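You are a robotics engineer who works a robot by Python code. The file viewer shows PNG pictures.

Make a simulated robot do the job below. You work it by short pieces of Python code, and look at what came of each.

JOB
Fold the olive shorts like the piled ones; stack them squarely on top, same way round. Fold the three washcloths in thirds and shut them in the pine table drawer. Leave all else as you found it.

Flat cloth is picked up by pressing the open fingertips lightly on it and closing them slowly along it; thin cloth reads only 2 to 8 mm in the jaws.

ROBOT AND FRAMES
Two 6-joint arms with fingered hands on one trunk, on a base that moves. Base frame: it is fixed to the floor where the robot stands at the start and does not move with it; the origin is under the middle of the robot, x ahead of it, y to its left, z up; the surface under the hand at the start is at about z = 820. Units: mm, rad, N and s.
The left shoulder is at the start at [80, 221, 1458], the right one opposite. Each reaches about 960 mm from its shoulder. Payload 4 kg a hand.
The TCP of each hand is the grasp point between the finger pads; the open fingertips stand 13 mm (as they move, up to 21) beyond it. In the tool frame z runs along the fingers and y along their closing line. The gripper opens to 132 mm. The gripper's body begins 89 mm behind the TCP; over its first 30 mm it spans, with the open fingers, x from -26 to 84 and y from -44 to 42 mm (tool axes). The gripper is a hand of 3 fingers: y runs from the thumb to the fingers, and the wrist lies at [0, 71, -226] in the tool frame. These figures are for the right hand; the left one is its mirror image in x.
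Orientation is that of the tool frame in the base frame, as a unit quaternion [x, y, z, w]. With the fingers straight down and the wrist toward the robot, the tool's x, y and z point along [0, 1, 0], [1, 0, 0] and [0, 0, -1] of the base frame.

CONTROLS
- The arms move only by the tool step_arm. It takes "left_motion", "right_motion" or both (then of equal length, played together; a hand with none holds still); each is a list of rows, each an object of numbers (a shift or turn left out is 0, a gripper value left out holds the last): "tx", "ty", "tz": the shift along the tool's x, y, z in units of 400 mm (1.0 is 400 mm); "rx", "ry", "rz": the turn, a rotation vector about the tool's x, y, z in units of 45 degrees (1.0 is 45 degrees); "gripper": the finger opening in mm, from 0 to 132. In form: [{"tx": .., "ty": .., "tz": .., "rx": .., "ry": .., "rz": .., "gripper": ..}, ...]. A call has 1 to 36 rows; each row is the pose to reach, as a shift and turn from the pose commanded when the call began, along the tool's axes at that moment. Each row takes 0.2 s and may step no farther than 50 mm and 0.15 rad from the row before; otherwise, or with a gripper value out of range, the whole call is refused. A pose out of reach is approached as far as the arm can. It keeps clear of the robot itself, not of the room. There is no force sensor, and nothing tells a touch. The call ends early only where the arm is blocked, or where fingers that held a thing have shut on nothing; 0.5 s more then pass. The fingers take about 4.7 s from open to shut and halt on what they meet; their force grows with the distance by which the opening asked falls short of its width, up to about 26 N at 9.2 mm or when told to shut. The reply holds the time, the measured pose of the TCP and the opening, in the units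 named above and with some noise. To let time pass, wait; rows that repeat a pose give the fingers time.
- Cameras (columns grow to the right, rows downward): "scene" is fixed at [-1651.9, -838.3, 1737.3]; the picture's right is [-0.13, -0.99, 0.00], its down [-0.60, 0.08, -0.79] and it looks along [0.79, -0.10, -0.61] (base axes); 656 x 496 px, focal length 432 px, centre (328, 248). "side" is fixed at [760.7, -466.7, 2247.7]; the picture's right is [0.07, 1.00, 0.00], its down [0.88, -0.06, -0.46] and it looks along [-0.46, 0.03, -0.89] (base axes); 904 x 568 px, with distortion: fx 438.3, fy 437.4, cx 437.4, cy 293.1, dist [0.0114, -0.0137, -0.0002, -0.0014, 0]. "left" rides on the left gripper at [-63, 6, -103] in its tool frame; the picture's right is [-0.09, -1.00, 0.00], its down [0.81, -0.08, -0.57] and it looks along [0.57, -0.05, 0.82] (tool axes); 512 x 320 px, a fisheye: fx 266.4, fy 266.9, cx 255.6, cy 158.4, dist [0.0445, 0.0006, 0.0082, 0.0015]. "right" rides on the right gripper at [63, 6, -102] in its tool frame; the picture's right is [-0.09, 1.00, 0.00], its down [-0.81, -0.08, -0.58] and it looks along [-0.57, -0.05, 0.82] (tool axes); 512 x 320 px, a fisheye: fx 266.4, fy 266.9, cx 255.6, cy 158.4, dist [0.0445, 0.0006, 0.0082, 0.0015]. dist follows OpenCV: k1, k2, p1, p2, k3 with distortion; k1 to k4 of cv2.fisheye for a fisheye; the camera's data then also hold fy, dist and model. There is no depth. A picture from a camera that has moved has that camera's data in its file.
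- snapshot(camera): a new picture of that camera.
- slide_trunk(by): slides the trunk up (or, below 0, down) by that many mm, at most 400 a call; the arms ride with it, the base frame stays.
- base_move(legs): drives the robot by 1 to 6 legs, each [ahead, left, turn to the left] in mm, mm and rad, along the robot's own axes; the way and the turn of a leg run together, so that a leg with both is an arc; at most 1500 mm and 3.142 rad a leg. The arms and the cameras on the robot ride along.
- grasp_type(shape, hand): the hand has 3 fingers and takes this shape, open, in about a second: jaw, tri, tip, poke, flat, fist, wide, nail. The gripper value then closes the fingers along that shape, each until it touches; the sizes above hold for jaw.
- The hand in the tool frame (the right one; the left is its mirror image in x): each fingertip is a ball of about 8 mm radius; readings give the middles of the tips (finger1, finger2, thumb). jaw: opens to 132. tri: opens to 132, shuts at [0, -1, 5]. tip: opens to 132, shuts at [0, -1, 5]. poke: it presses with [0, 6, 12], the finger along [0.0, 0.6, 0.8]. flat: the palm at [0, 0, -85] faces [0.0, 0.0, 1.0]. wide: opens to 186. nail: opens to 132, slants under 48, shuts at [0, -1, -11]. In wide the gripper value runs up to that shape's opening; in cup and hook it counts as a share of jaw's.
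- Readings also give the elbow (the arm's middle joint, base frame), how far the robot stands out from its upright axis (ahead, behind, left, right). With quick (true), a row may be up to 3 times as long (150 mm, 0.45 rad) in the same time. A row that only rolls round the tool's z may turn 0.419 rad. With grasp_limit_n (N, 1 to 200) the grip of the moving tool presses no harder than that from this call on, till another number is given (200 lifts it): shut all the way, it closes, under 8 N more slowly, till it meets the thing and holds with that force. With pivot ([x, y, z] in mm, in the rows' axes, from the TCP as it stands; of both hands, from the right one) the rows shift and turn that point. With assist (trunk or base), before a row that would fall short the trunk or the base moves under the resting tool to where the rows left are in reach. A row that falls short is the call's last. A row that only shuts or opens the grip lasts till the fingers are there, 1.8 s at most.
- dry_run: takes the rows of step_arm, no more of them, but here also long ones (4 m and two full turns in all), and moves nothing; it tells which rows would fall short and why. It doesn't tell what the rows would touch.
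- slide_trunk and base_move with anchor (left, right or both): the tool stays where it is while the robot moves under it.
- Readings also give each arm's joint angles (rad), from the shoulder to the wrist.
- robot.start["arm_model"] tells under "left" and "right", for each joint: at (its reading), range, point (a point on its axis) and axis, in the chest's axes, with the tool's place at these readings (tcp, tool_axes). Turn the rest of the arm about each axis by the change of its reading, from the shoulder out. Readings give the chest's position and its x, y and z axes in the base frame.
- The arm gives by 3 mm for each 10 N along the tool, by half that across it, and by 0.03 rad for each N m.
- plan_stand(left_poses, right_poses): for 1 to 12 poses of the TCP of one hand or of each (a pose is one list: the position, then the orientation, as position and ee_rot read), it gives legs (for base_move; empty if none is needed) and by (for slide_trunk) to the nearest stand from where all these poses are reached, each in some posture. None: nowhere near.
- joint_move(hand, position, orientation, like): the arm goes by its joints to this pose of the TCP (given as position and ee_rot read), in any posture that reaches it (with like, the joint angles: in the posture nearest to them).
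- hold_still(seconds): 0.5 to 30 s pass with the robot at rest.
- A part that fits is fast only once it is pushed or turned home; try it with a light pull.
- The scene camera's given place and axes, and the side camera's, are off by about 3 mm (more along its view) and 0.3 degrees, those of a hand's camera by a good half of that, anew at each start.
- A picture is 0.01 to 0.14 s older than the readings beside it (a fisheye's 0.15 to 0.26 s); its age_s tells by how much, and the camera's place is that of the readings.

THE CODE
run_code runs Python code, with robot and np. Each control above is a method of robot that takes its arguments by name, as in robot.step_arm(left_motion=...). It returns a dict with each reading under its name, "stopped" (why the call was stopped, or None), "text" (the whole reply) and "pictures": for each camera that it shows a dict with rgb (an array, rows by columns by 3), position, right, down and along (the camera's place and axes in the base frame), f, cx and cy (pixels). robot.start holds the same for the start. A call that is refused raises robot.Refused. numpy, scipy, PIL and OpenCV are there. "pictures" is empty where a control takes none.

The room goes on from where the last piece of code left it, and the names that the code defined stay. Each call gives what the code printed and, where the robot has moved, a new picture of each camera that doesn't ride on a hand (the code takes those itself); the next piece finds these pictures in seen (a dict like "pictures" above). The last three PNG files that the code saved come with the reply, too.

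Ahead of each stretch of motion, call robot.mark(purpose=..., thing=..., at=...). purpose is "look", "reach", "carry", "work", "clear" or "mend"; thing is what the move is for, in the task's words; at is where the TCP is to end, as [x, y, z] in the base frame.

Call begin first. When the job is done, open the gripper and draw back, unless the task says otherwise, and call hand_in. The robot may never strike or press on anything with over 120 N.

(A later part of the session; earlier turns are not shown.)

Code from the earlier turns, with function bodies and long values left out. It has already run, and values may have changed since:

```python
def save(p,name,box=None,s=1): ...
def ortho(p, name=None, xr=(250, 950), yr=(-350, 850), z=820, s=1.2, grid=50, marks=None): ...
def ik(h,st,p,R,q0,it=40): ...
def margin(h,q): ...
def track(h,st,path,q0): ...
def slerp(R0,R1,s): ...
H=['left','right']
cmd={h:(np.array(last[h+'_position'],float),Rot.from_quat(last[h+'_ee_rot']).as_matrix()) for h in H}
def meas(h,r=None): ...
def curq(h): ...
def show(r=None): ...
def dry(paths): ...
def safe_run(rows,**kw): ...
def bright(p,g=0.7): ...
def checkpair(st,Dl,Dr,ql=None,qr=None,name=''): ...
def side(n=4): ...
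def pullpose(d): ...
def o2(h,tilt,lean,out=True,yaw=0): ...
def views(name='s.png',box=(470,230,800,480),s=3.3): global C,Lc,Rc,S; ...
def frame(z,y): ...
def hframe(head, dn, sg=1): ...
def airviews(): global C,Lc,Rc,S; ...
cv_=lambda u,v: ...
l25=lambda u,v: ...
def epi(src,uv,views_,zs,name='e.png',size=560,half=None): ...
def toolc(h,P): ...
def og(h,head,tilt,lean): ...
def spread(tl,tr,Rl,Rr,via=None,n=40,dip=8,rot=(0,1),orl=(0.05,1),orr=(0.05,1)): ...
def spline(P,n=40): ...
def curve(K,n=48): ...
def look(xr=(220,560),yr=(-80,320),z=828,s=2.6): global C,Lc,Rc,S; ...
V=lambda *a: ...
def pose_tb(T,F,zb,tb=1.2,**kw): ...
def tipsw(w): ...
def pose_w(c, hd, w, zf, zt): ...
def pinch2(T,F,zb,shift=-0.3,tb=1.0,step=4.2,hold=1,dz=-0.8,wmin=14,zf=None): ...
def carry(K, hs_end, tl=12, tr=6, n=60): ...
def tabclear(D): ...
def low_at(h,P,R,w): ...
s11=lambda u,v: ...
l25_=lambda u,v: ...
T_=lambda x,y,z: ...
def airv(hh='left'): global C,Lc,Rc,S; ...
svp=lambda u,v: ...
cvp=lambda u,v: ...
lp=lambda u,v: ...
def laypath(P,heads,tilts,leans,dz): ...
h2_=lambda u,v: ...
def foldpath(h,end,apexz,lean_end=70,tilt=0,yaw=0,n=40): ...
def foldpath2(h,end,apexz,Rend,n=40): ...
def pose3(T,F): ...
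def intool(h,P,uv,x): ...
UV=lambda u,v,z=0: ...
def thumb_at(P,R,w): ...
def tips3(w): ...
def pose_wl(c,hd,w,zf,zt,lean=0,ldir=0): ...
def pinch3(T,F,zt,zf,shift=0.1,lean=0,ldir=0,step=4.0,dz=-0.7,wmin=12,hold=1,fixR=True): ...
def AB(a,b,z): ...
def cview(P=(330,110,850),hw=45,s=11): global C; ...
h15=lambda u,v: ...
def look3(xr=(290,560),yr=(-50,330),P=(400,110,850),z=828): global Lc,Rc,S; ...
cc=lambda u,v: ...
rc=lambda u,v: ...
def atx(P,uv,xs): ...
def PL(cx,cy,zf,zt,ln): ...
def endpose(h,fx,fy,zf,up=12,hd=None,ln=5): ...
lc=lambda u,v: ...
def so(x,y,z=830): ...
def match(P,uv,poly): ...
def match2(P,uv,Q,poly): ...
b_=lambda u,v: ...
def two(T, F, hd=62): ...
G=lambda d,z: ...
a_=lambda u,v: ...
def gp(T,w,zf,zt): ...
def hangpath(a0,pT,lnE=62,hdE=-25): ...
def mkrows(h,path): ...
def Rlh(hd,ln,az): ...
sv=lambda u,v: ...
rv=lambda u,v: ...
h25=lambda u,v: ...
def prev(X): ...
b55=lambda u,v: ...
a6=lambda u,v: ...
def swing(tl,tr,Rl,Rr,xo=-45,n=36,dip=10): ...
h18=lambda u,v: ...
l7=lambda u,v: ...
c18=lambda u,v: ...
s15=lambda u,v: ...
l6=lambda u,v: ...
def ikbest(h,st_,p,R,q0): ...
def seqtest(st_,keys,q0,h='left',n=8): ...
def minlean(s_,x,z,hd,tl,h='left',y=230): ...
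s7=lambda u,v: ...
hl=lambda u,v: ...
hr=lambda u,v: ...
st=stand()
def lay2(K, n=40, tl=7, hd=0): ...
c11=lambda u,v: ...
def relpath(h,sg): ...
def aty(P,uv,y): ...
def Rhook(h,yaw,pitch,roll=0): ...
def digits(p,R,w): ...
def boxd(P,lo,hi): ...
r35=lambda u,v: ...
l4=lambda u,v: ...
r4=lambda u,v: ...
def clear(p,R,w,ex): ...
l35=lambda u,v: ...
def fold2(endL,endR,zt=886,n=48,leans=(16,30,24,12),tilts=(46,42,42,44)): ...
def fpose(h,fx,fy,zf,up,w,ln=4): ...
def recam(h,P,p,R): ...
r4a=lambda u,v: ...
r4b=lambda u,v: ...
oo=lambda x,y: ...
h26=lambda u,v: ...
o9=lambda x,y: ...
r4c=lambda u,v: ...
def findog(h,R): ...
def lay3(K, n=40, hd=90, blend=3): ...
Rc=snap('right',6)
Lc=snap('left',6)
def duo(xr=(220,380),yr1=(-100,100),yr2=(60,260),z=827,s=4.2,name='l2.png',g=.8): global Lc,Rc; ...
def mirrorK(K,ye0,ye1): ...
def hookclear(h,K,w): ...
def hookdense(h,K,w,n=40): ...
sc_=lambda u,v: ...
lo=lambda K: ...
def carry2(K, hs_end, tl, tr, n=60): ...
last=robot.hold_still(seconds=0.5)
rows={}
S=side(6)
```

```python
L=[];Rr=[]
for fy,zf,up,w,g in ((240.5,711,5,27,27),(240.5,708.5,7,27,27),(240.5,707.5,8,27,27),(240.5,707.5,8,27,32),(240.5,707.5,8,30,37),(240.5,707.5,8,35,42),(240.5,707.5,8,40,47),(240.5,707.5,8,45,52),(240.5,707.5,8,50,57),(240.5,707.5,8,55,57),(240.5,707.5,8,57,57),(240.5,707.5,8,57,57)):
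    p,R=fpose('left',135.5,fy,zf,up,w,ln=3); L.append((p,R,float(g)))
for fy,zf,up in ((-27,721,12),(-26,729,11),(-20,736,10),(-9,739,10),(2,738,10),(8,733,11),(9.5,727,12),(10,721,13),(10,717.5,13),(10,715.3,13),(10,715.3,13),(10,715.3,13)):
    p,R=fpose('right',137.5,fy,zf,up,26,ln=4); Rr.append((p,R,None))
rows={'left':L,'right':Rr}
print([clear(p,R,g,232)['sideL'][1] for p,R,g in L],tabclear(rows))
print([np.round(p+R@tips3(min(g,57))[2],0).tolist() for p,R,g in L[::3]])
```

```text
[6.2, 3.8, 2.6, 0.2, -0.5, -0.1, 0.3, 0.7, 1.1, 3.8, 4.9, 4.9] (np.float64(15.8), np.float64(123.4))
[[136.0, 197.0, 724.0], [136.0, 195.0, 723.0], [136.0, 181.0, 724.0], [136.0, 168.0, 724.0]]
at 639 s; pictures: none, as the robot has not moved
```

```python
L=[];Rr=[]
ws_=[27,27,30,35,40,45,50,55,60,66,72,78,80,80]; gs=[27,32,37,42,47,52,57,62,68,74,80,80,80,80]
for w,g in zip(ws_,gs):
    up=(w+16.5)*0.165; zf=max(721.5-up,705.5)
    p,R=fpose('left',135.5,241+2*min(1,(w-27)/40),zf,up,w,ln=3); L.append((p,R,float(g)))
for fy,zf,up in ((-27,719,12),(-26.5,726,11),(-23,733,10),(-15,738,10),(-5,739,10),(3,737,10),(8,732,11),(9.5,727,12),(10,722,13),(10,718.5,13),(10,716.3,13),(10,715.3,13),(10,715.3,13),(10,715.3,13)):
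    p,R=fpose('right',137.5,fy,zf,up,26,ln=4); Rr.append((p,R,None))
rows={'left':L,'right':Rr}
print([clear(p,R,w,232)['sideL'][1] for (p,R,g),w in zip(L,ws_)],tabclear(rows))
a,b=[],[]
ql,qr,ok=checkpair(st,L,Rr)
dl=np.array([P_ for dd in digits(L[-1][0],L[-1][1],80) for P_,r in dd]); dr=np.array([P_ for dd in digits(Rr[-1][0],Rr[-1][1],26) for P_,r in dd])
print('digits gap',np.min(np.linalg.norm(dl[:,None]-dr[None],axis=2))-26)
```

```text
[3.1, 3.1, 2.6, 2.0, 1.4, 1.0, 0.6, 0.2, -0.2, -0.6, -0.7, -0.8, -0.8, -0.8] (np.float64(15.8), np.float64(124.0))
 errL 0.000 errR 0.001 marL [1.75 1.   1.19 1.95 0.76 1.67] marR [1.79 0.97 1.1  1.86 0.65 1.66] dist 167
digits gap 34.02814096981306
at 639 s; pictures: none, as the robot has not moved
```

```python
robot.mark(purpose='mend',thing='red washcloth',at=[137,-8,733])
ok=safe_run(rows)
for h in H:
    p,R=meas(h); print(h,[np.round(p+R@V(*t),1).tolist() for t in last[h+'_fingertips']])
duo(xr=(60,220),yr1=(-70,130),yr2=(90,290),z=720)
save(np.hstack([bright(Lc,.8)['rgb'],bright(Rc,.8)['rgb']]),'l.png',None,1.7); cview((140,110,730))
```

```text
t 642.8 stopped: None stand [-251.1  111.1    0.  1475. ]
  left [136.  196.2 727.2] dev [ 0.09 -0.13  0.79] ang 0.007 w 79.0 q [-0.12 -0.12  1.32  0.91 -1.2   1.34] tips [[-12.1, 48.5, 5.1], [11.5, 49.4, 4.3], [-0.3, -49.4, 4.1]]
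  right [138.1  28.3 735.7] dev [ 1.09 -0.91  2.47] ang 0.003 w 27.4 q [-0.04 -0.12  1.32  1.   -1.28  1.23] tips [[12.7, 20.3, 5.0], [-11.3, 19.5, 4.4], [0.1, -22.3, 4.2]]
left [[147.5, 243.8, 715.9], [123.9, 244.2, 715.5], [137.3, 146.7, 730.1]]
right [[151.4, 9.8, 726.8], [127.4, 10.5, 726.0], [138.2, 51.0, 737.0]]
at 643 s; pictures: scene, side, l2.png, l.png, c.png
```

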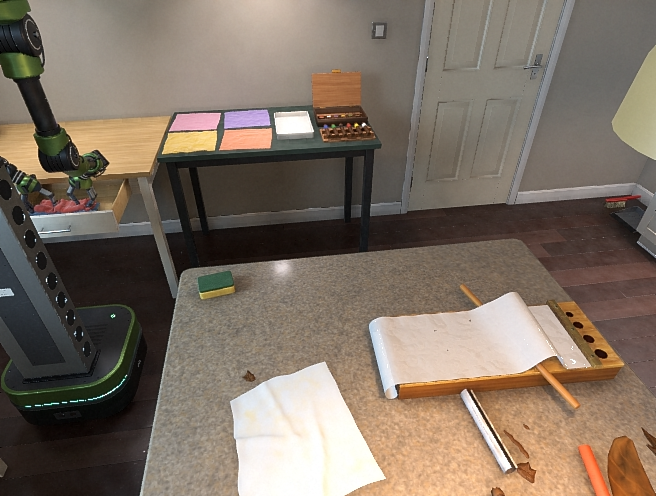

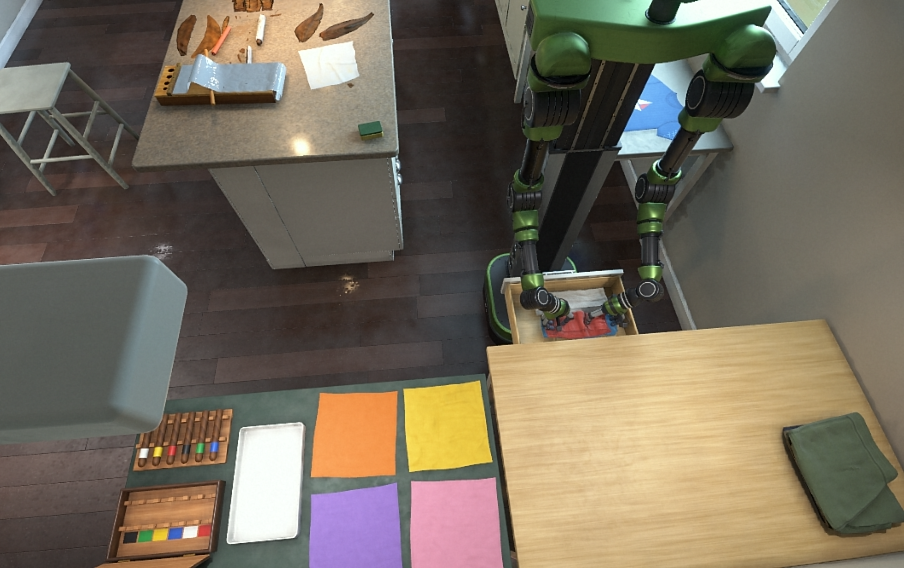

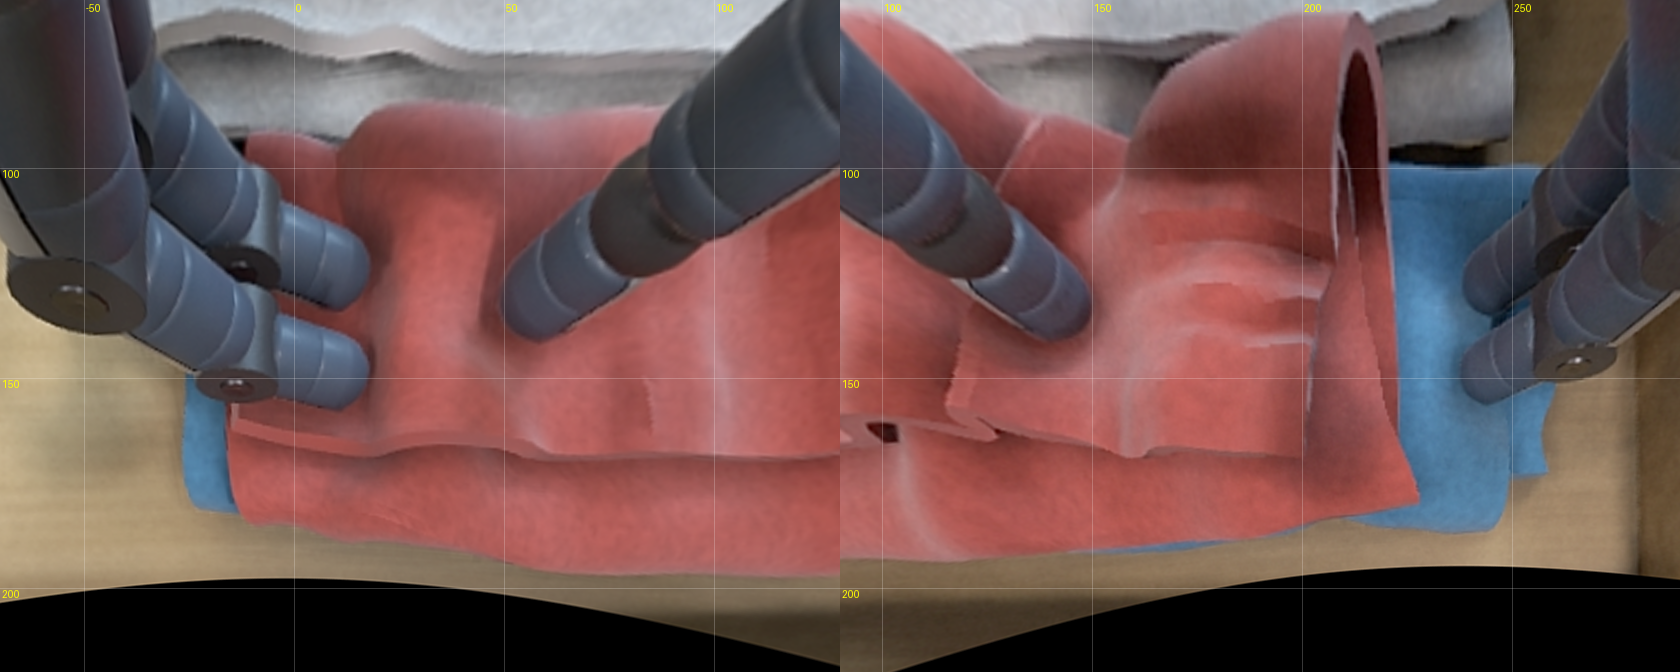

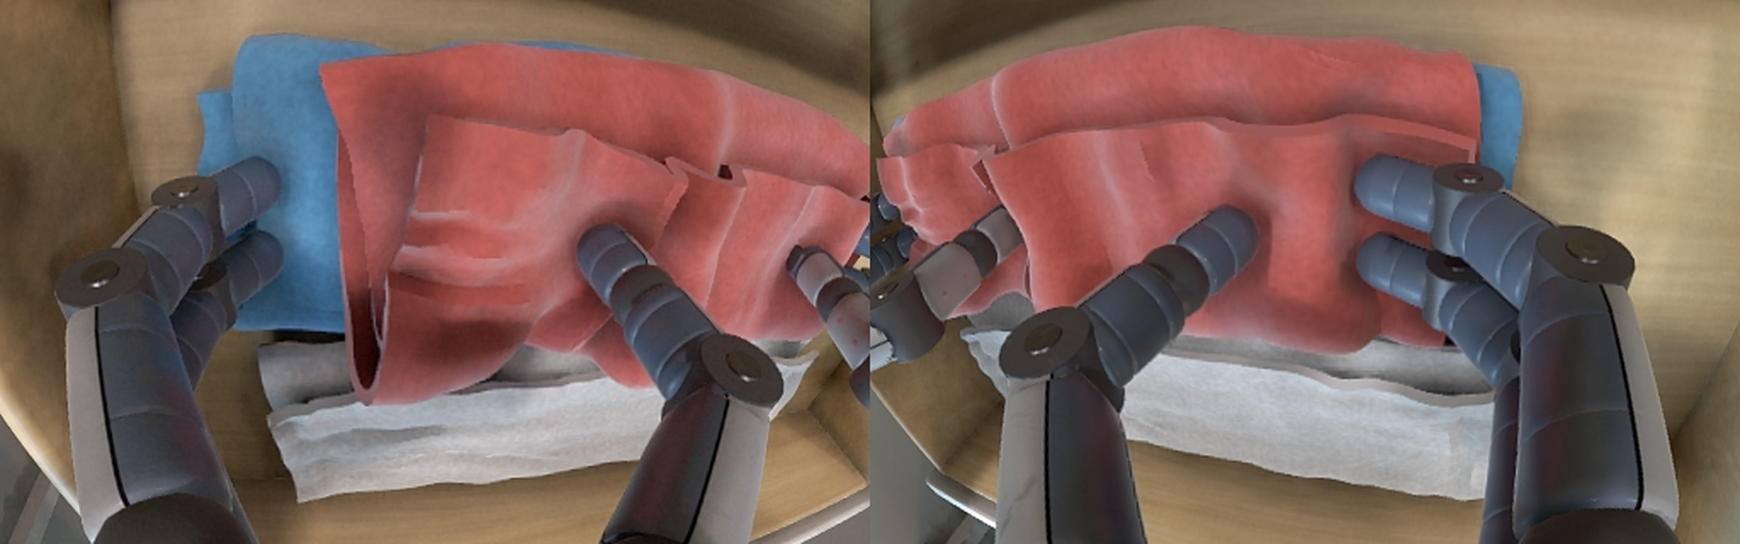

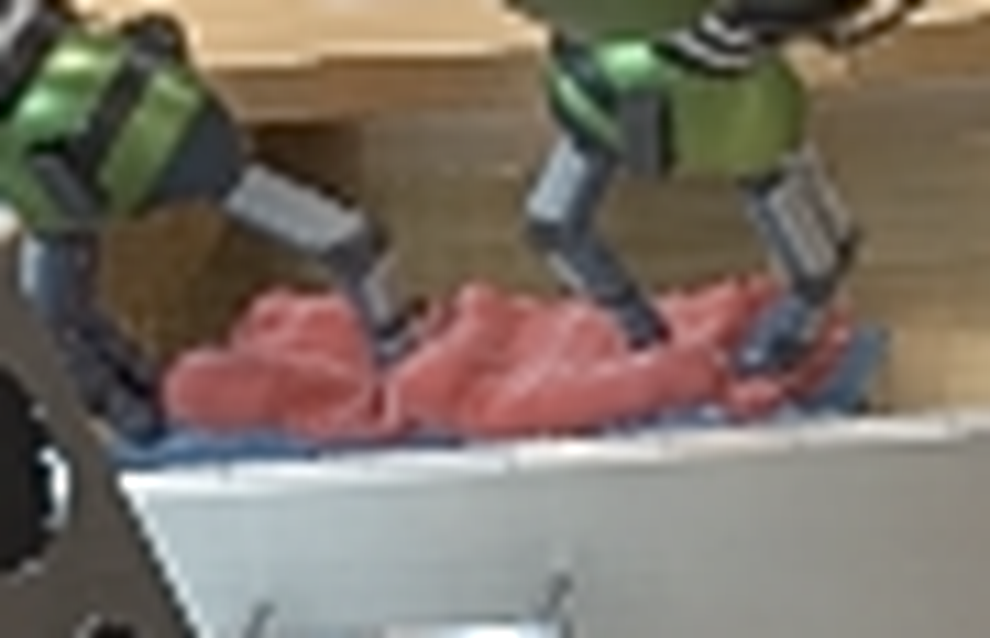

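```python
L=[];Rr=[]
fs=(0.04,0.14,0.28,0.43,0.58,0.73,0.87,0.96,1,1)
for i,f in enumerate(fs):
    p,R=fpose('right',137.5,10-35*f,716.2,13,26,ln=4); Rr.append((p,R,None))
    g=80-28*fs[min(i+1,9)]; w=80-28*f
    p,R=fpose('left',135.5,243,705.5,15.9-2.0*f,w,ln=3); L.append((p,R,float(g)))
rows={'left':L,'right':Rr}
print([clear(p,R,g,232)['sideL'][1] for (p,R,g) in L],tabclear(rows),[findog('left',R)[1] for p,R,g in L])
```

```text
[0.6, 1.0, 1.0, 0.8, 0.5, 0.2, -0.8, -1.6, -2.2, -2.2] (np.float64(15.9), np.float64(123.5)) [np.float64(8.3), np.float64(8.5), np.float64(8.7), np.float64(8.9), np.float64(9.1), np.float64(9.4), np.float64(9.7), np.float64(9.9), np.float64(10.0), np.float64(10.0)]
at 643 s; pictures: none, as the robot has not moved
```

```python
ok=safe_run({'right':Rr})
duo(xr=(60,220),yr1=(-70,130),yr2=(90,290),z=720)
save(np.hstack([bright(Lc,.8)['rgb'],bright(Rc,.8)['rgb']]),'l.png',None,1.7); cview((140,110,730))
```

```text
t 645.5 stopped: None stand [-251.1  111.     0.  1475. ]
  left [136.1 196.  727.1] dev [ 0.19 -0.33  0.69] ang 0.007 w 79.0 q [-0.12 -0.12  1.32  0.91 -1.2   1.34] tips [[-12.0, 48.0, 6.4], [11.4, 47.8, 4.4], [-0.3, -49.4, 4.1]]
  right [137.6  -6.1 734.1] dev [ 0.59 -0.31 -0.03] ang 0.003 w 24.9 q [ 0.08 -0.12  1.31  0.98 -1.37  1.16] tips [[12.7, 20.3, 5.0], [-12.0, 20.6, 4.8], [0.6, -23.0, 6.0]]
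at 645 s; pictures: scene, side, l2.png, l.png, c.png
```

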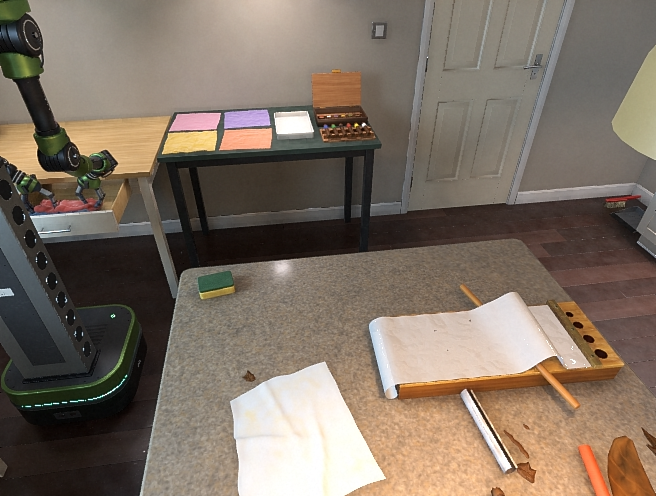

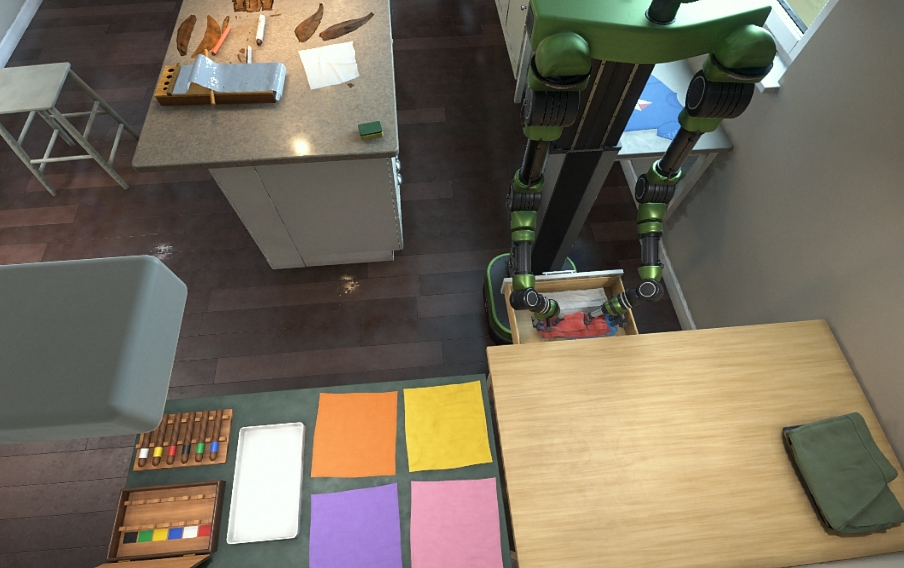

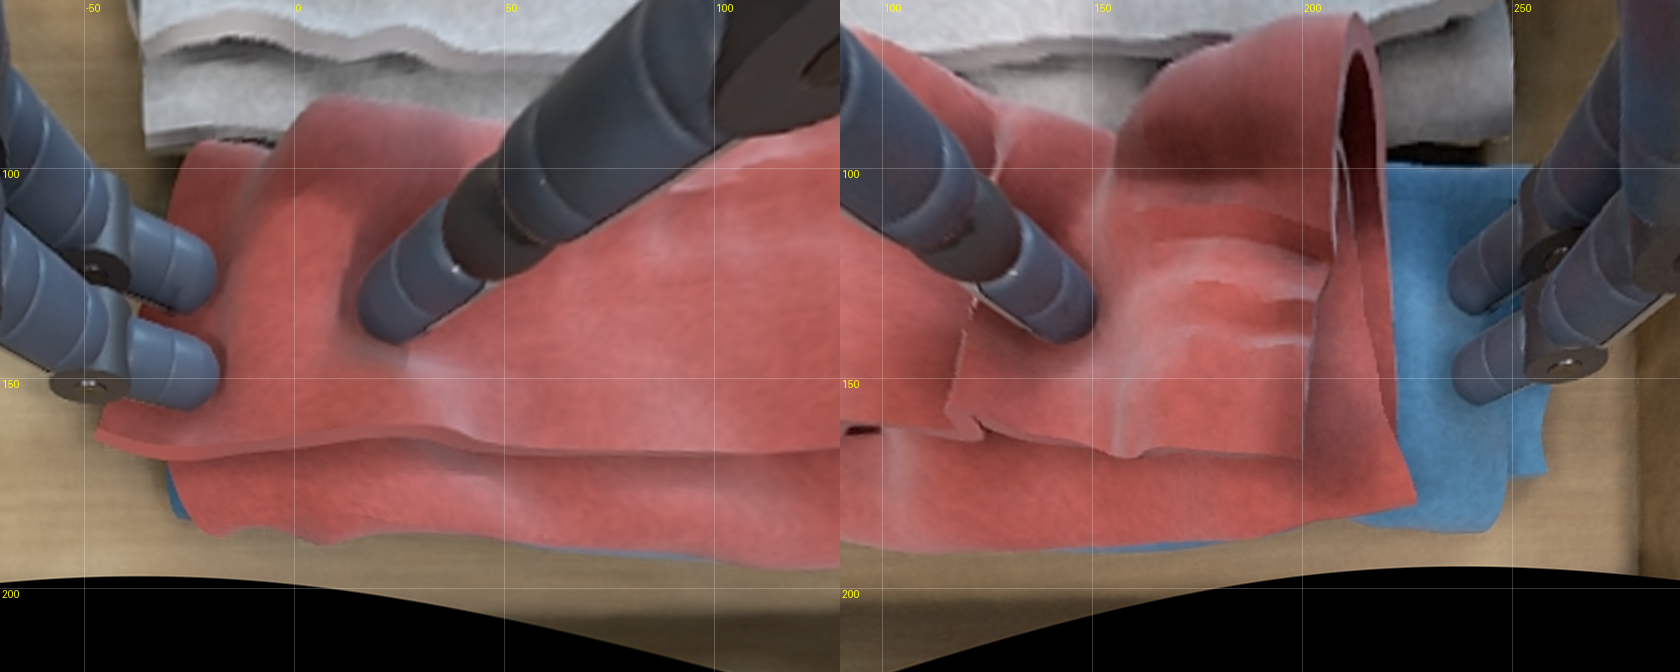

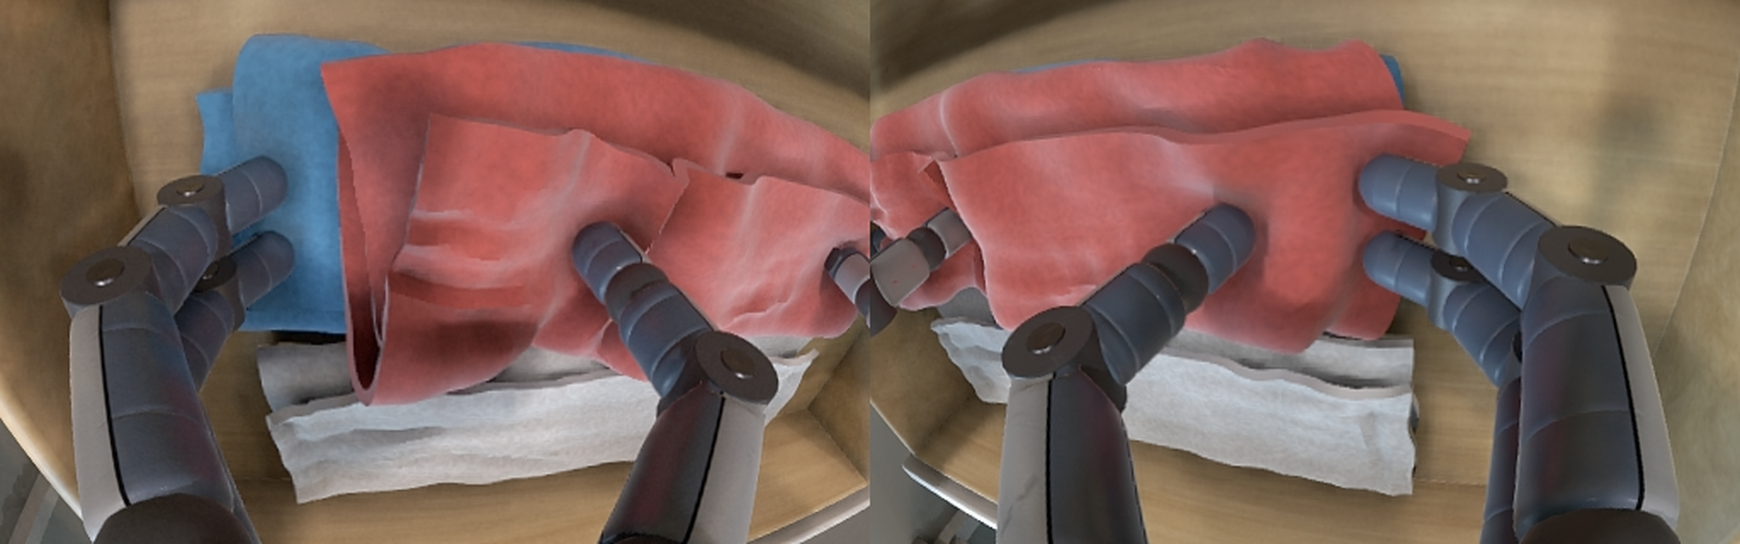

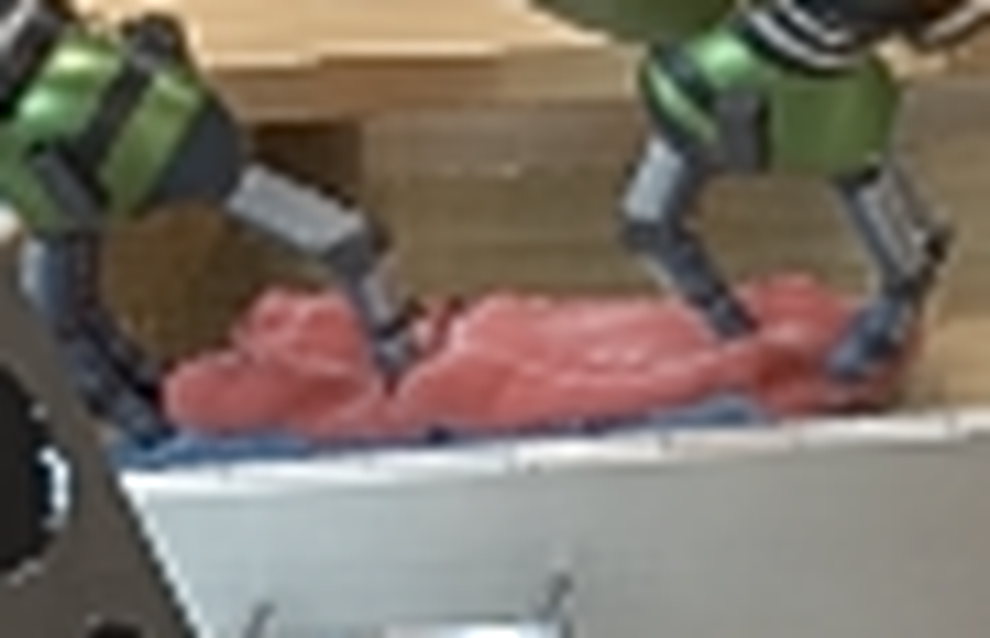

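```python
L=[];Rr=[]
# thumb y, thumb bottom z, finger bottom z, opening now, opening asked
KK=[(146.7,721.5,711,80,80),(147.5,721,718,80,76),(150,720.5,725,77,71),(155,720,730,72,66),(161,720,733,67,61),(168,720,735,62,56),(175,720,736,57,51),(181,720,736,52,46),(187,720,736,47,42),(191,720,736,43,42),(193,720,736,42,42),(193,720,736,42,42)]
for i,(ty,zt,zf,w,g) in enumerate(KK):
    a=np.sqrt((w+16.5)**2-(zf-zt)**2)
    p,R=pose_wl((136.5,ty+a/2),90.8,w,zf,zt,3,0); L.append((p,R,float(g)))
    f=min(1,(i+1)/3)
    p,R=fpose('right',137.5,-25,716.2-1.5*f,13-10.5*f,26,ln=4); Rr.append((p,R,None))
rows={'left':L,'right':Rr}
print([clear(p,R,k[3],232)['sideL'][1] for (p,R,g),k in zip(L,KK)],tabclear(rows),[float(findog('left',R)[1]) for p,R,g in L])
ql,qr,ok=checkpair(st,L,Rr)
if ok: safe_run(rows)
duo(xr=(60,220),yr1=(-70,130),yr2=(90,290),z=722)
save(np.hstack([bright(Lc,.8)['rgb'],bright(Rc,.8)['rgb']]),'l.png',None,1.7); cview((140,110,730))
```

```text
[2.5, 5.3, 12.4, 19.3, 22.4, 23.8, 24.0, 24.0, 24.2, 25.3, 24.7, 24.7] (np.float64(15.1), np.float64(124.4)) [5.1, 0.6, -4.0, -7.8, -10.3, -12.4, -14.1, -15.2, -16.4, -17.6, -17.9, -17.9]
 errL 0.001 errR 0.000 marL [1.49 1.   1.11 2.02 0.83 1.19] marR [1.75 0.99 1.16 1.96 0.7  1.6 ] dist 185
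t 648.6 stopped: None stand [-251.1  111.     0.  1475. ]
  left [136.6 217.7 740.9] dev [ 0.31 -2.34  0.41] ang 0.006 w 42.6 q [-0.38 -0.1   1.43  0.38 -1.16  1.81] tips [[-11.9, 28.9, 4.9], [12.3, 29.2, 4.1], [-0.3, -31.8, 4.2]]
  right [137.9  -3.4 730.2] dev [0.92 0.63 2.65] ang 0.003 w 25.8 q [-0.11 -0.14  1.4   0.74 -1.21  1.4 ] tips [[12.7, 20.3, 5.0], [-12.0, 20.6, 4.8], [0.0, -22.5, 4.6]]
at 650 s; pictures: scene, side, l2.png, l.png, c.png
```

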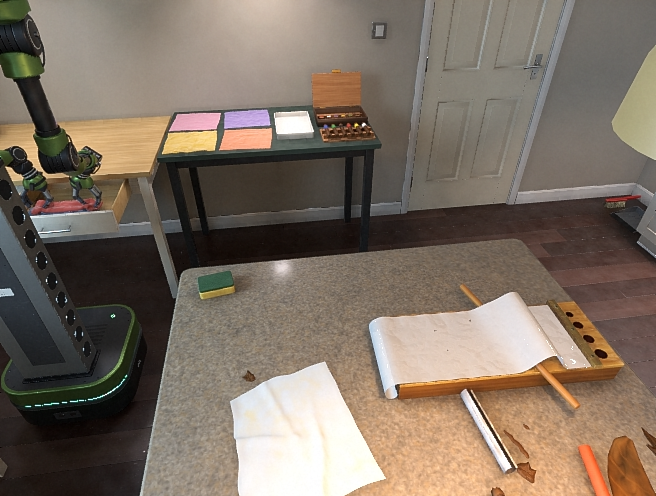

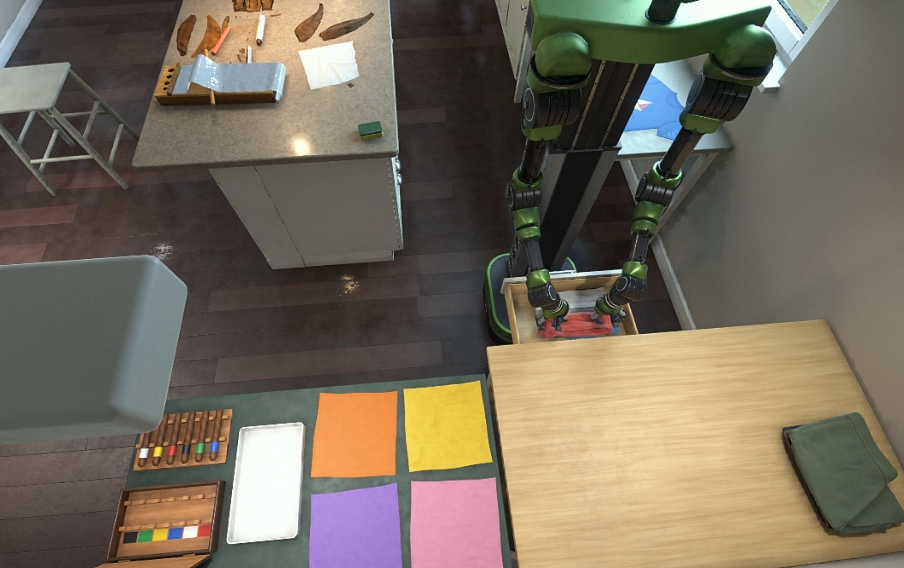

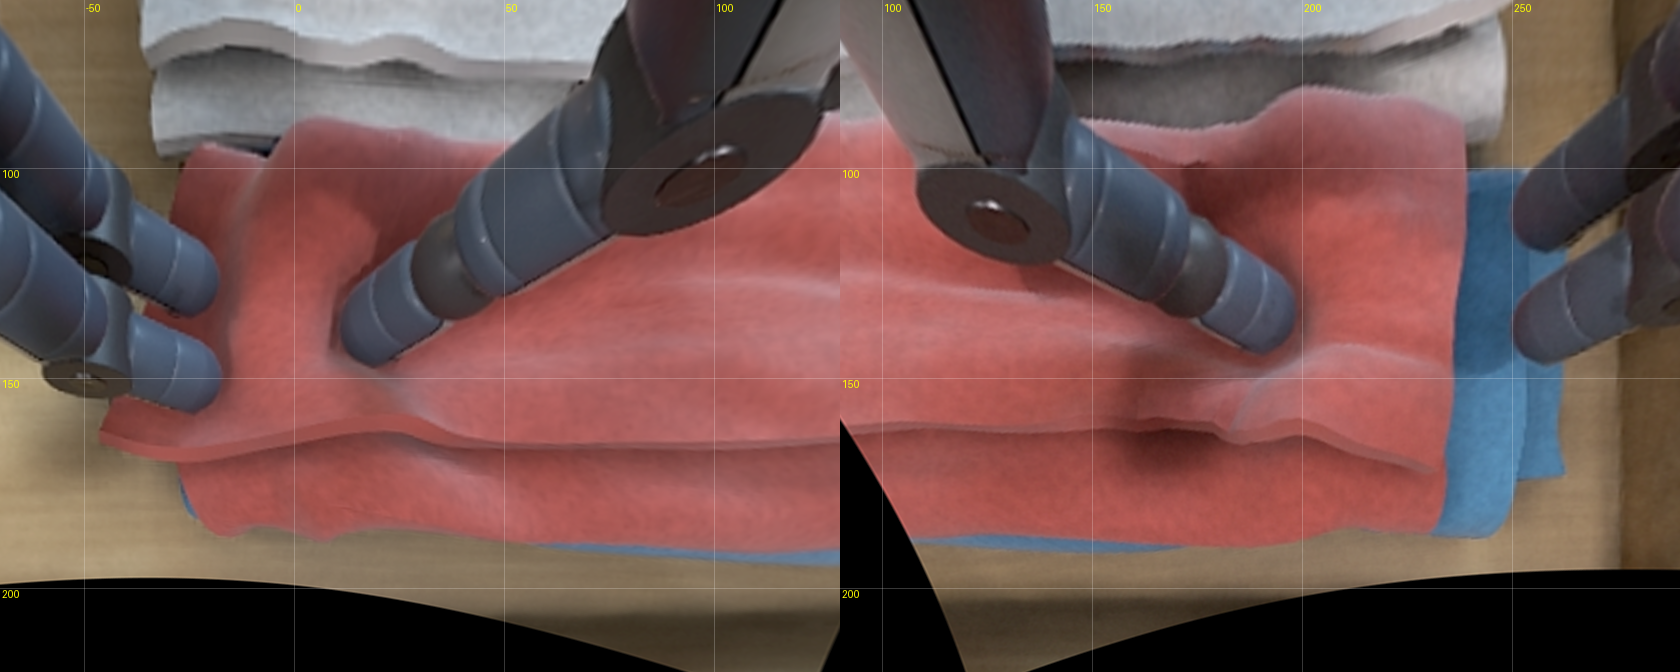

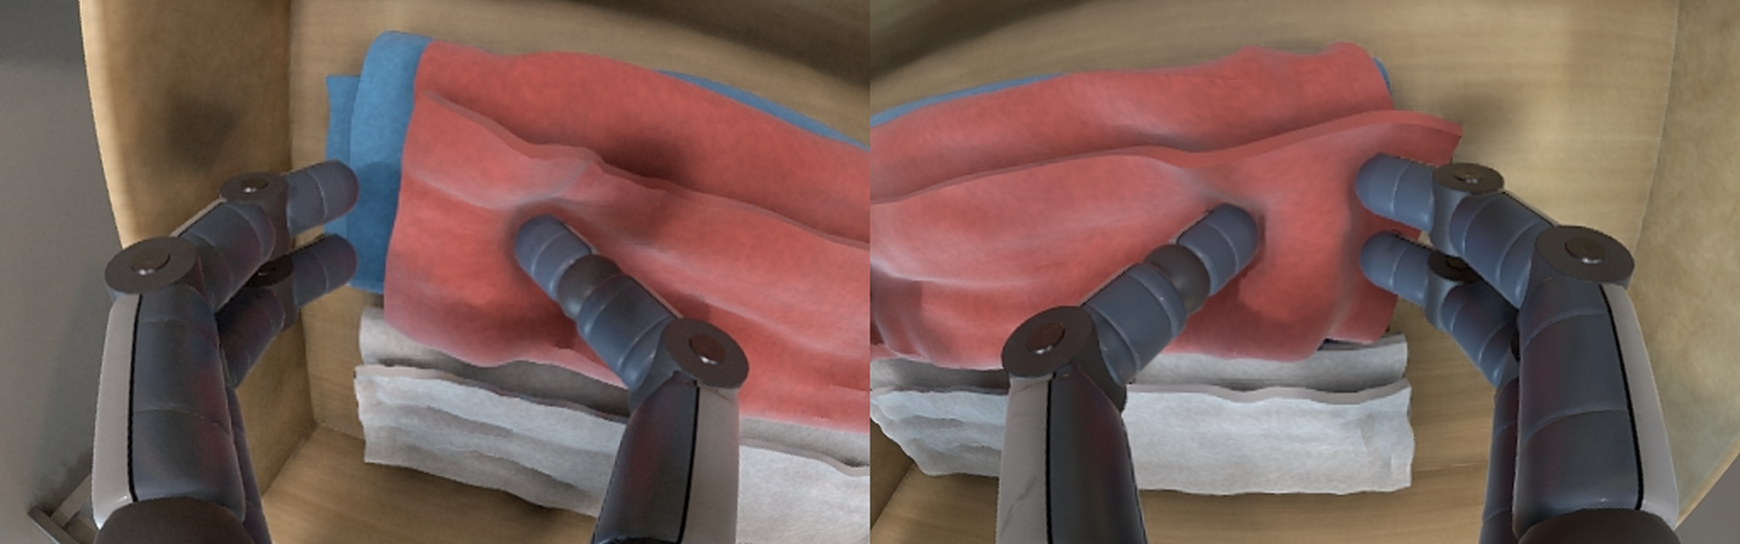

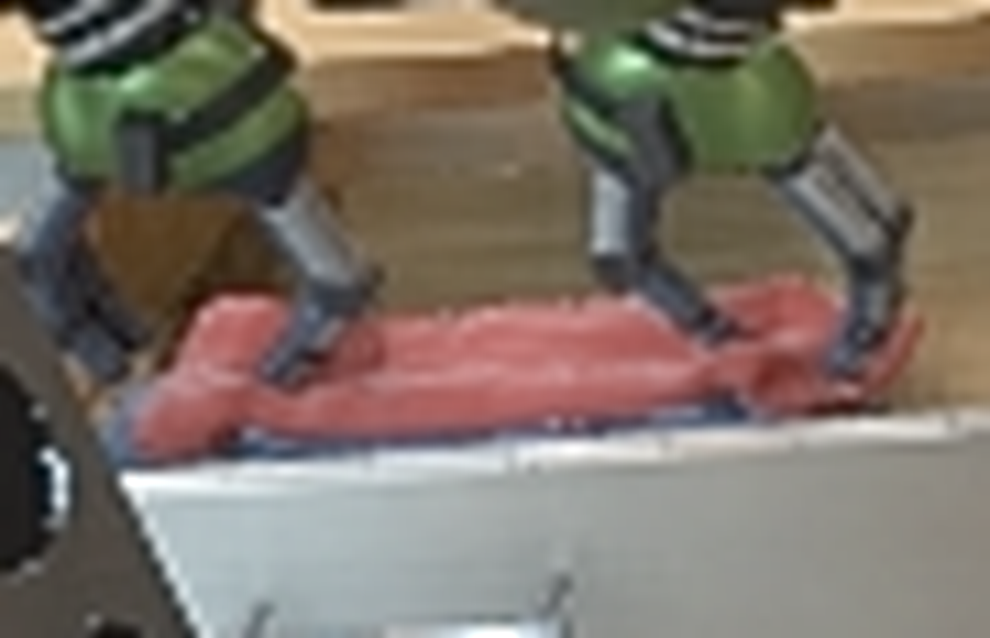

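```python
def tipfront(R,w=3):
    t=np.array([[12,3.5,2.2],[-12,3.5,2.2],[0,0,-0.9]])@R.T
    i=np.argmax(t[:,0]); return t[i]+V(8,0,0),t
def pushpose(xf,y,z,ln,tl=0):
    R=og('right',90,tl,ln); f,t=tipfront(R); return V(xf,y,z)-f,R
for ln in (20,30,40):
  for y in (30,60):
    p,R=pushpose(-52,y,768,ln); q,e=ik('right',st,p,R,curq('right'),it=150)
    print(ln,y,np.round(p),round(e,4),np.round(q,2),np.round(margin('right',q),2),dry({'right':[(p,R,None)]}).split('\n')[0][:200])
```

```text
20 30 [-72.  34. 766.] 0.0329 [-1.34 -0.71  1.82 -0.31 -0.37  3.  ] [0.52 0.44 0.74 2.56 1.64 0.  ] every row is in reach
20 60 [-72.  64. 766.] 0.1328 [-1.41 -0.64  1.8  -0.37 -0.44  3.  ] [0.46 0.51 0.76 2.49 1.57 0.  ] every row is in reach
30 30 [-71.  34. 764.] 0.8754 [-1.87 -0.64  1.78 -0.93 -0.79  3.  ] [0.   0.52 0.79 1.93 1.22 0.  ] right hand would fall short: row 1 (row 1: the arm can't take that pose from this posture; short by 28.0 mm and 0.052 rad; another posture of the arm reaches the last pose; with assist the robot looks
30 60 [-71.  64. 764.] 0.8408 [-1.86 -0.57  1.74 -0.92 -0.76  3.  ] [0.01 0.58 0.82 1.94 1.25 0.  ] right hand would fall short: row 1 (row 1: joint 6 at its end (1 is at the shoulder); short by 30.0 mm and 0.07 rad; another posture of the arm reaches the last pose; with assist the robot looks for a
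40 30 [-71.  34. 762.] 0.8772 [-1.87 -0.59  1.69 -1.   -0.97  3.  ] [0.   0.56 0.87 1.87 1.04 0.  ] right hand would fall short: row 1 (row 1: the arm can't take that pose from this posture; short by 59.0 mm and 0.175 rad; no clear posture reaches the last pose from here; it does with the base 71.0 
40 60 [-71.  64. 762.] 0.859 [-1.87 -0.52  1.65 -1.03 -0.93  3.  ] [0.   0.63 0.92 1.84 1.07 0.  ] right hand would fall short: row 1 (row 1: the arm can't take that pose from this posture; short by 62.0 mm and 0.175 rad; no clear posture reaches the last pose from here; it does with the base 0.0 m
at 650 s; pictures: scene, side
```

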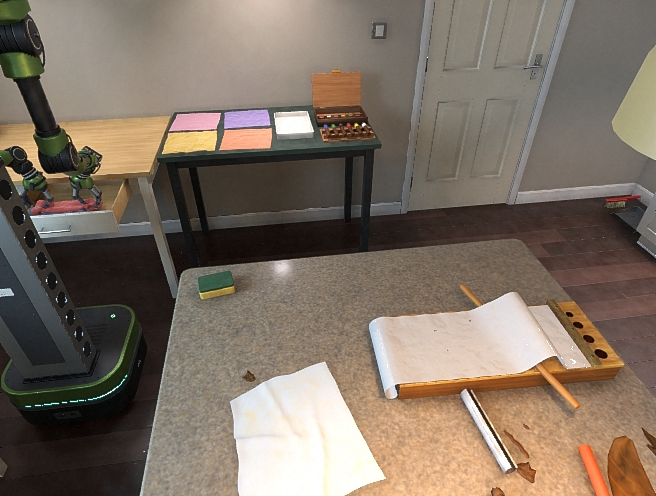

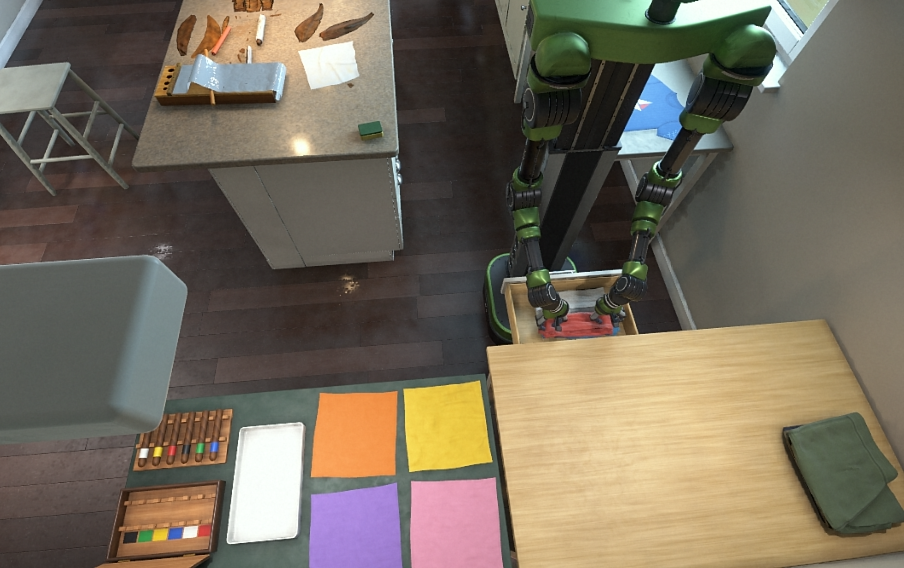

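```python
def segd(P,a,b):
    t=np.clip((P-a)@(b-a)/((b-a)@(b-a)),0,1); return np.linalg.norm(P-(a+t*(b-a)))
def digits0(p,R):
    t=np.array([[12,3.5,2.2],[-12,3.5,2.2],[0,0,-0.9]]); out=[]
    for i,s in ((0,1),(1,1),(2,-1)):
        k=V(t[i][0],s*44,-46); b=V(t[i][0],s*35,-110)
        pts=[(t[i]+(k-t[i])*f,8.2+4.8*f) for f in np.linspace(0,1,9)]+[(k+(b-k)*f,14) for f in (.3,.6,1)]
        out+= [(p+R@a,r,j) for j,(a,r) in enumerate(pts)]
    return out
def pushclear(p,R,xf):
    dg=digits0(p,R); body=[(p+R@V(x,y,z),2,9) for x in (-28,28,84) for y in (-44,42) for z in (-89,-119)]
    al=dg+body
    slab=min(boxd(P_,V(233,-256,795),V(950,960,820))-r for P_,r,j in al)
    face=min(boxd(P_,V(xf,-150,675),V(xf+26,320,793))-r for P_,r,j in al if j>=3)
    barc=min(min(segd(P_,V(xf-35,15,737),V(xf-35,150,737)),segd(P_,V(xf-35,25,737),V(xf,25,737)))-r-6 for P_,r,j in al)
    return round(slab,1),round(face,1),round(barc,1)
def pp_(xf,y,z,hd,tl,ln):
    R=og('right',hd,tl,ln); f,t=tipfront(R); return V(xf,y,z)-f,R
res=[]
q0=curq('right')
for hd in (90,60,30,0):
  for tl in (0,15,30):
    for ln in (10,20,30,40):
        p,R=pp_(-46,30,768,hd,tl,ln)
        D_=[(cmd['right'][0]+(p-cmd['right'][0])*f+V(0,0,100*np.sin(np.pi*f)),slerp(cmd['right'][1],R,f),None) for f in np.linspace(0,1,14)]
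        q,e=track('right',st,D_,q0); m=np.min([margin('right',x) for x in q],0)
        if e.max()<5e-3 and m.min()>0.12: print(hd,tl,ln,np.round(m,2),pushclear(p,R,-46),np.round(q[-1],2))
print('end')
for hd in (90,60,30,0):
  for tl in (0,15):
    for ln in (55,65,75):
      for z in (755,765):
        p,R=pp_(258,30,z,hd,tl,ln); c=pushclear(p,R,258)
        if min(c)>3:
            q,e=ik('right',st,p,R,q0,it=150); print(hd,tl,ln,z,c,round(e,4),np.round(margin('right',q),2))
```

```text
90 0 10 [0.99 0.47 0.5  2.12 0.71 1.  ] (np.float64(235.3), np.float64(1.1), np.float64(12.8)) [-0.87 -0.68  1.86  0.58 -0.6   2.  ]
90 0 20 [0.6  0.43 0.49 2.12 0.76 0.16] (np.float64(255.2), np.float64(4.2), np.float64(9.0)) [-1.27 -0.71  1.82 -0.17 -0.36  2.85]
90 15 10 [1.63 0.44 0.53 1.72 0.66 1.48] (np.float64(230.7), np.float64(0.3), np.float64(12.8)) [-0.24 -0.71  1.78  1.14 -1.01  1.1 ]
90 15 20 [1.39 0.39 0.53 1.52 0.72 1.54] (np.float64(248.3), np.float64(2.6), np.float64(9.0)) [-0.47 -0.76  1.75  1.34 -0.71  0.9 ]
90 30 10 [1.44 0.51 0.59 1.75 0.34 1.57] (np.float64(225.3), np.float64(-1.3), np.float64(12.8)) [ 0.43 -0.62  1.62  1.09 -1.67  0.72]
90 30 20 [1.24 0.47 0.59 1.73 0.26 1.6 ] (np.float64(239.5), np.float64(0.8), np.float64(9.0)) [ 0.63 -0.65  1.59  1.   -1.75  0.43]
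60 0 10 [1.2  0.53 0.52 2.12 0.55 1.5 ] (np.float64(226.5), np.float64(-8.3), np.float64(14.0)) [-0.67 -0.62  1.86  0.67 -1.09  1.39]
60 0 20 [0.93 0.47 0.5  2.12 0.65 1.44] (np.float64(247.2), np.float64(-3.8), np.float64(10.7)) [-0.93 -0.68  1.86  0.54 -0.78  1.56]
60 0 30 [0.53 0.43 0.49 2.12 0.72 0.82] (np.float64(268.6), np.float64(0.5), np.float64(7.6)) [-1.34 -0.7   1.82  0.06 -0.52  2.18]
60 15 10 [1.68 0.51 0.55 1.97 0.5  1.59] (np.float64(225.5), np.float64(-10.9), np.float64(11.0)) [-0.19 -0.64  1.78  0.89 -1.37  0.81]
60 15 20 [1.58 0.44 0.53 1.92 0.6  1.6 ] (np.float64(245.9), np.float64(-6.9), np.float64(7.8)) [-0.29 -0.71  1.78  0.94 -1.14  0.68]
60 15 30 [1.31 0.39 0.52 1.8  0.68 1.6 ] (np.float64(266.9), np.float64(-2.3), np.float64(4.9)) [-0.56 -0.76  1.75  1.06 -0.78  0.62]
60 30 10 [1.59 0.56 0.6  1.9  0.24 1.6 ] (np.float64(222.4), np.float64(-12.4), np.float64(7.9)) [ 0.28 -0.57  1.62  0.9  -1.77  0.4 ]
60 30 20 [1.5  0.51 0.59 1.91 0.29 1.6 ] (np.float64(241.3), np.float64(-11.8), np.float64(4.8)) [ 0.37 -0.62  1.63  0.85 -1.72  0.17]
60 30 30 [1.32 0.46 0.57 1.91 0.3  1.6 ] (np.float64(261.0), np.float64(-8.5), np.float64(2.1)) [ 0.54 -0.66  1.61  0.78 -1.71 -0.12]
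60 30 40 [0.96 0.42 0.57 1.89 0.22 1.6 ] (np.float64(274.0), np.float64(-3.9), np.float64(-0.1)) [ 0.91 -0.67  1.56  0.58 -1.78 -0.53]
30 0 10 [1.21 0.61 0.54 2.12 0.36 1.6 ] (np.float64(237.8), np.float64(-10.0), np.float64(17.2)) [-0.66 -0.54  1.84  0.54 -1.46  1.05]
30 0 20 [1.01 0.54 0.51 2.12 0.48 1.6 ] (np.float64(257.5), np.float64(-8.2), np.float64(16.8)) [-0.86 -0.62  1.86  0.45 -1.21  1.17]
30 0 30 [0.72 0.49 0.49 2.12 0.59 1.55] (np.float64(267.8), np.float64(-4.4), np.float64(15.2)) [-1.15 -0.66  1.85  0.28 -0.95  1.45]
30 0 40 [0.35 0.46 0.49 2.12 0.68 1.05] (np.float64(278.2), np.float64(-0.5), np.float64(13.6)) [-1.51 -0.66  1.8  -0.06 -0.81  1.96]
30 15 10 [1.58 0.57 0.56 2.12 0.33 1.6 ] (np.float64(240.9), np.float64(-10.6), np.float64(13.8)) [-0.29 -0.58  1.79  0.66 -1.56  0.56]
30 15 20 [1.46 0.49 0.53 2.12 0.46 1.6 ] (np.float64(255.2), np.float64(-10.2), np.float64(12.3)) [-0.4  -0.66  1.82  0.65 -1.31  0.52]
30 15 30 [1.24 0.43 0.51 2.12 0.57 1.6 ] (np.float64(264.3), np.float64(-7.0), np.float64(11.1)) [-0.63 -0.73  1.82  0.64 -0.99  0.59]
30 15 40 [0.73 0.39 0.5  2.12 0.67 1.6 ] (np.float64(273.7), np.float64(-2.5), np.float64(10.2)) [-1.14 -0.75  1.77  0.42 -0.57  1.08]
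30 30 10 [1.75 0.6  0.61 2.03 0.2  1.6 ] (np.float64(241.4), np.float64(-13.0), np.float64(8.6)) [ 0.09 -0.54  1.66  0.68 -1.79  0.1 ]
30 30 20 [1.75 0.53 0.58 2.06 0.34 1.6 ] (np.float64(251.9), np.float64(-12.4), np.float64(7.3)) [ 0.12 -0.61  1.7   0.66 -1.64 -0.06]
30 30 30 [1.69 0.47 0.56 2.09 0.49 1.6 ] (np.float64(259.4), np.float64(-11.9), np.float64(6.4)) [ 0.17 -0.67  1.7   0.66 -1.5  -0.25]
30 30 40 [1.57 0.41 0.54 2.1  0.62 1.6 ] (np.float64(267.5), np.float64(-7.6), np.float64(5.9)) [ 0.3  -0.71  1.67  0.66 -1.38 -0.5 ]
0 0 10 [1.12 0.68 0.57 2.12 0.16 1.6 ] (np.float64(242.5), np.float64(-10.0), np.float64(17.2)) [-0.74 -0.47  1.8   0.35 -1.73  0.73]
0 0 20 [0.95 0.61 0.53 2.12 0.29 1.6 ] (np.float64(252.5), np.float64(-10.0), np.float64(17.2)) [-0.92 -0.54  1.84  0.28 -1.53  0.88]
0 0 30 [0.71 0.56 0.5  2.12 0.42 1.6 ] (np.float64(263.2), np.float64(-6.1), np.float64(17.2)) [-1.15 -0.58  1.85  0.17 -1.34  1.11]
0 0 40 [0.43 0.53 0.49 2.12 0.53 1.56] (np.float64(274.2), np.float64(-2.0), np.float64(17.2)) [-1.44 -0.59  1.81  0.   -1.22  1.44]
0 15 10 [1.28 0.64 0.56 2.12 0.22 1.6 ] (np.float64(242.2), np.float64(-10.0), np.float64(17.2)) [-0.58 -0.52  1.81  0.46 -1.65  0.43]
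0 15 20 [1.12 0.56 0.52 2.12 0.36 1.6 ] (np.float64(251.9), np.float64(-10.0), np.float64(17.2)) [-0.75 -0.6   1.86  0.4  -1.41  0.53]
0 15 30 [0.86 0.5  0.49 2.12 0.48 1.6 ] (np.float64(262.3), np.float64(-6.4), np.float64(17.2)) [-1.01 -0.65  1.86  0.3  -1.16  0.75]
0 15 40 [0.51 0.47 0.48 2.12 0.59 1.6 ] (np.float64(273.1), np.float64(-2.4), np.float64(17.2)) [-1.36 -0.67  1.83  0.07 -0.97  1.16]
0 30 10 [1.62 0.6  0.57 2.12 0.2  1.6 ] (np.float64(241.4), np.float64(-10.6), np.float64(17.2)) [-0.25 -0.54  1.77  0.53 -1.7  -0.04]
0 30 20 [1.54 0.52 0.53 2.12 0.35 1.6 ] (np.float64(250.2), np.float64(-10.0), np.float64(17.2)) [-0.33 -0.63  1.81  0.51 -1.47 -0.07]
0 30 30 [1.38 0.45 0.51 2.12 0.49 1.6 ] (np.float64(259.8), np.float64(-7.3), np.float64(17.2)) [-0.49 -0.7   1.82  0.5  -1.19 -0.02]
0 30 40 [1.03 0.4  0.49 2.12 0.6  1.6 ] (np.float64(269.9), np.float64(-3.6), np.float64(17.2)) [-0.84 -0.75  1.79  0.43 -0.84  0.24]
end
at 650 s; pictures: none, as the robot has not moved
```

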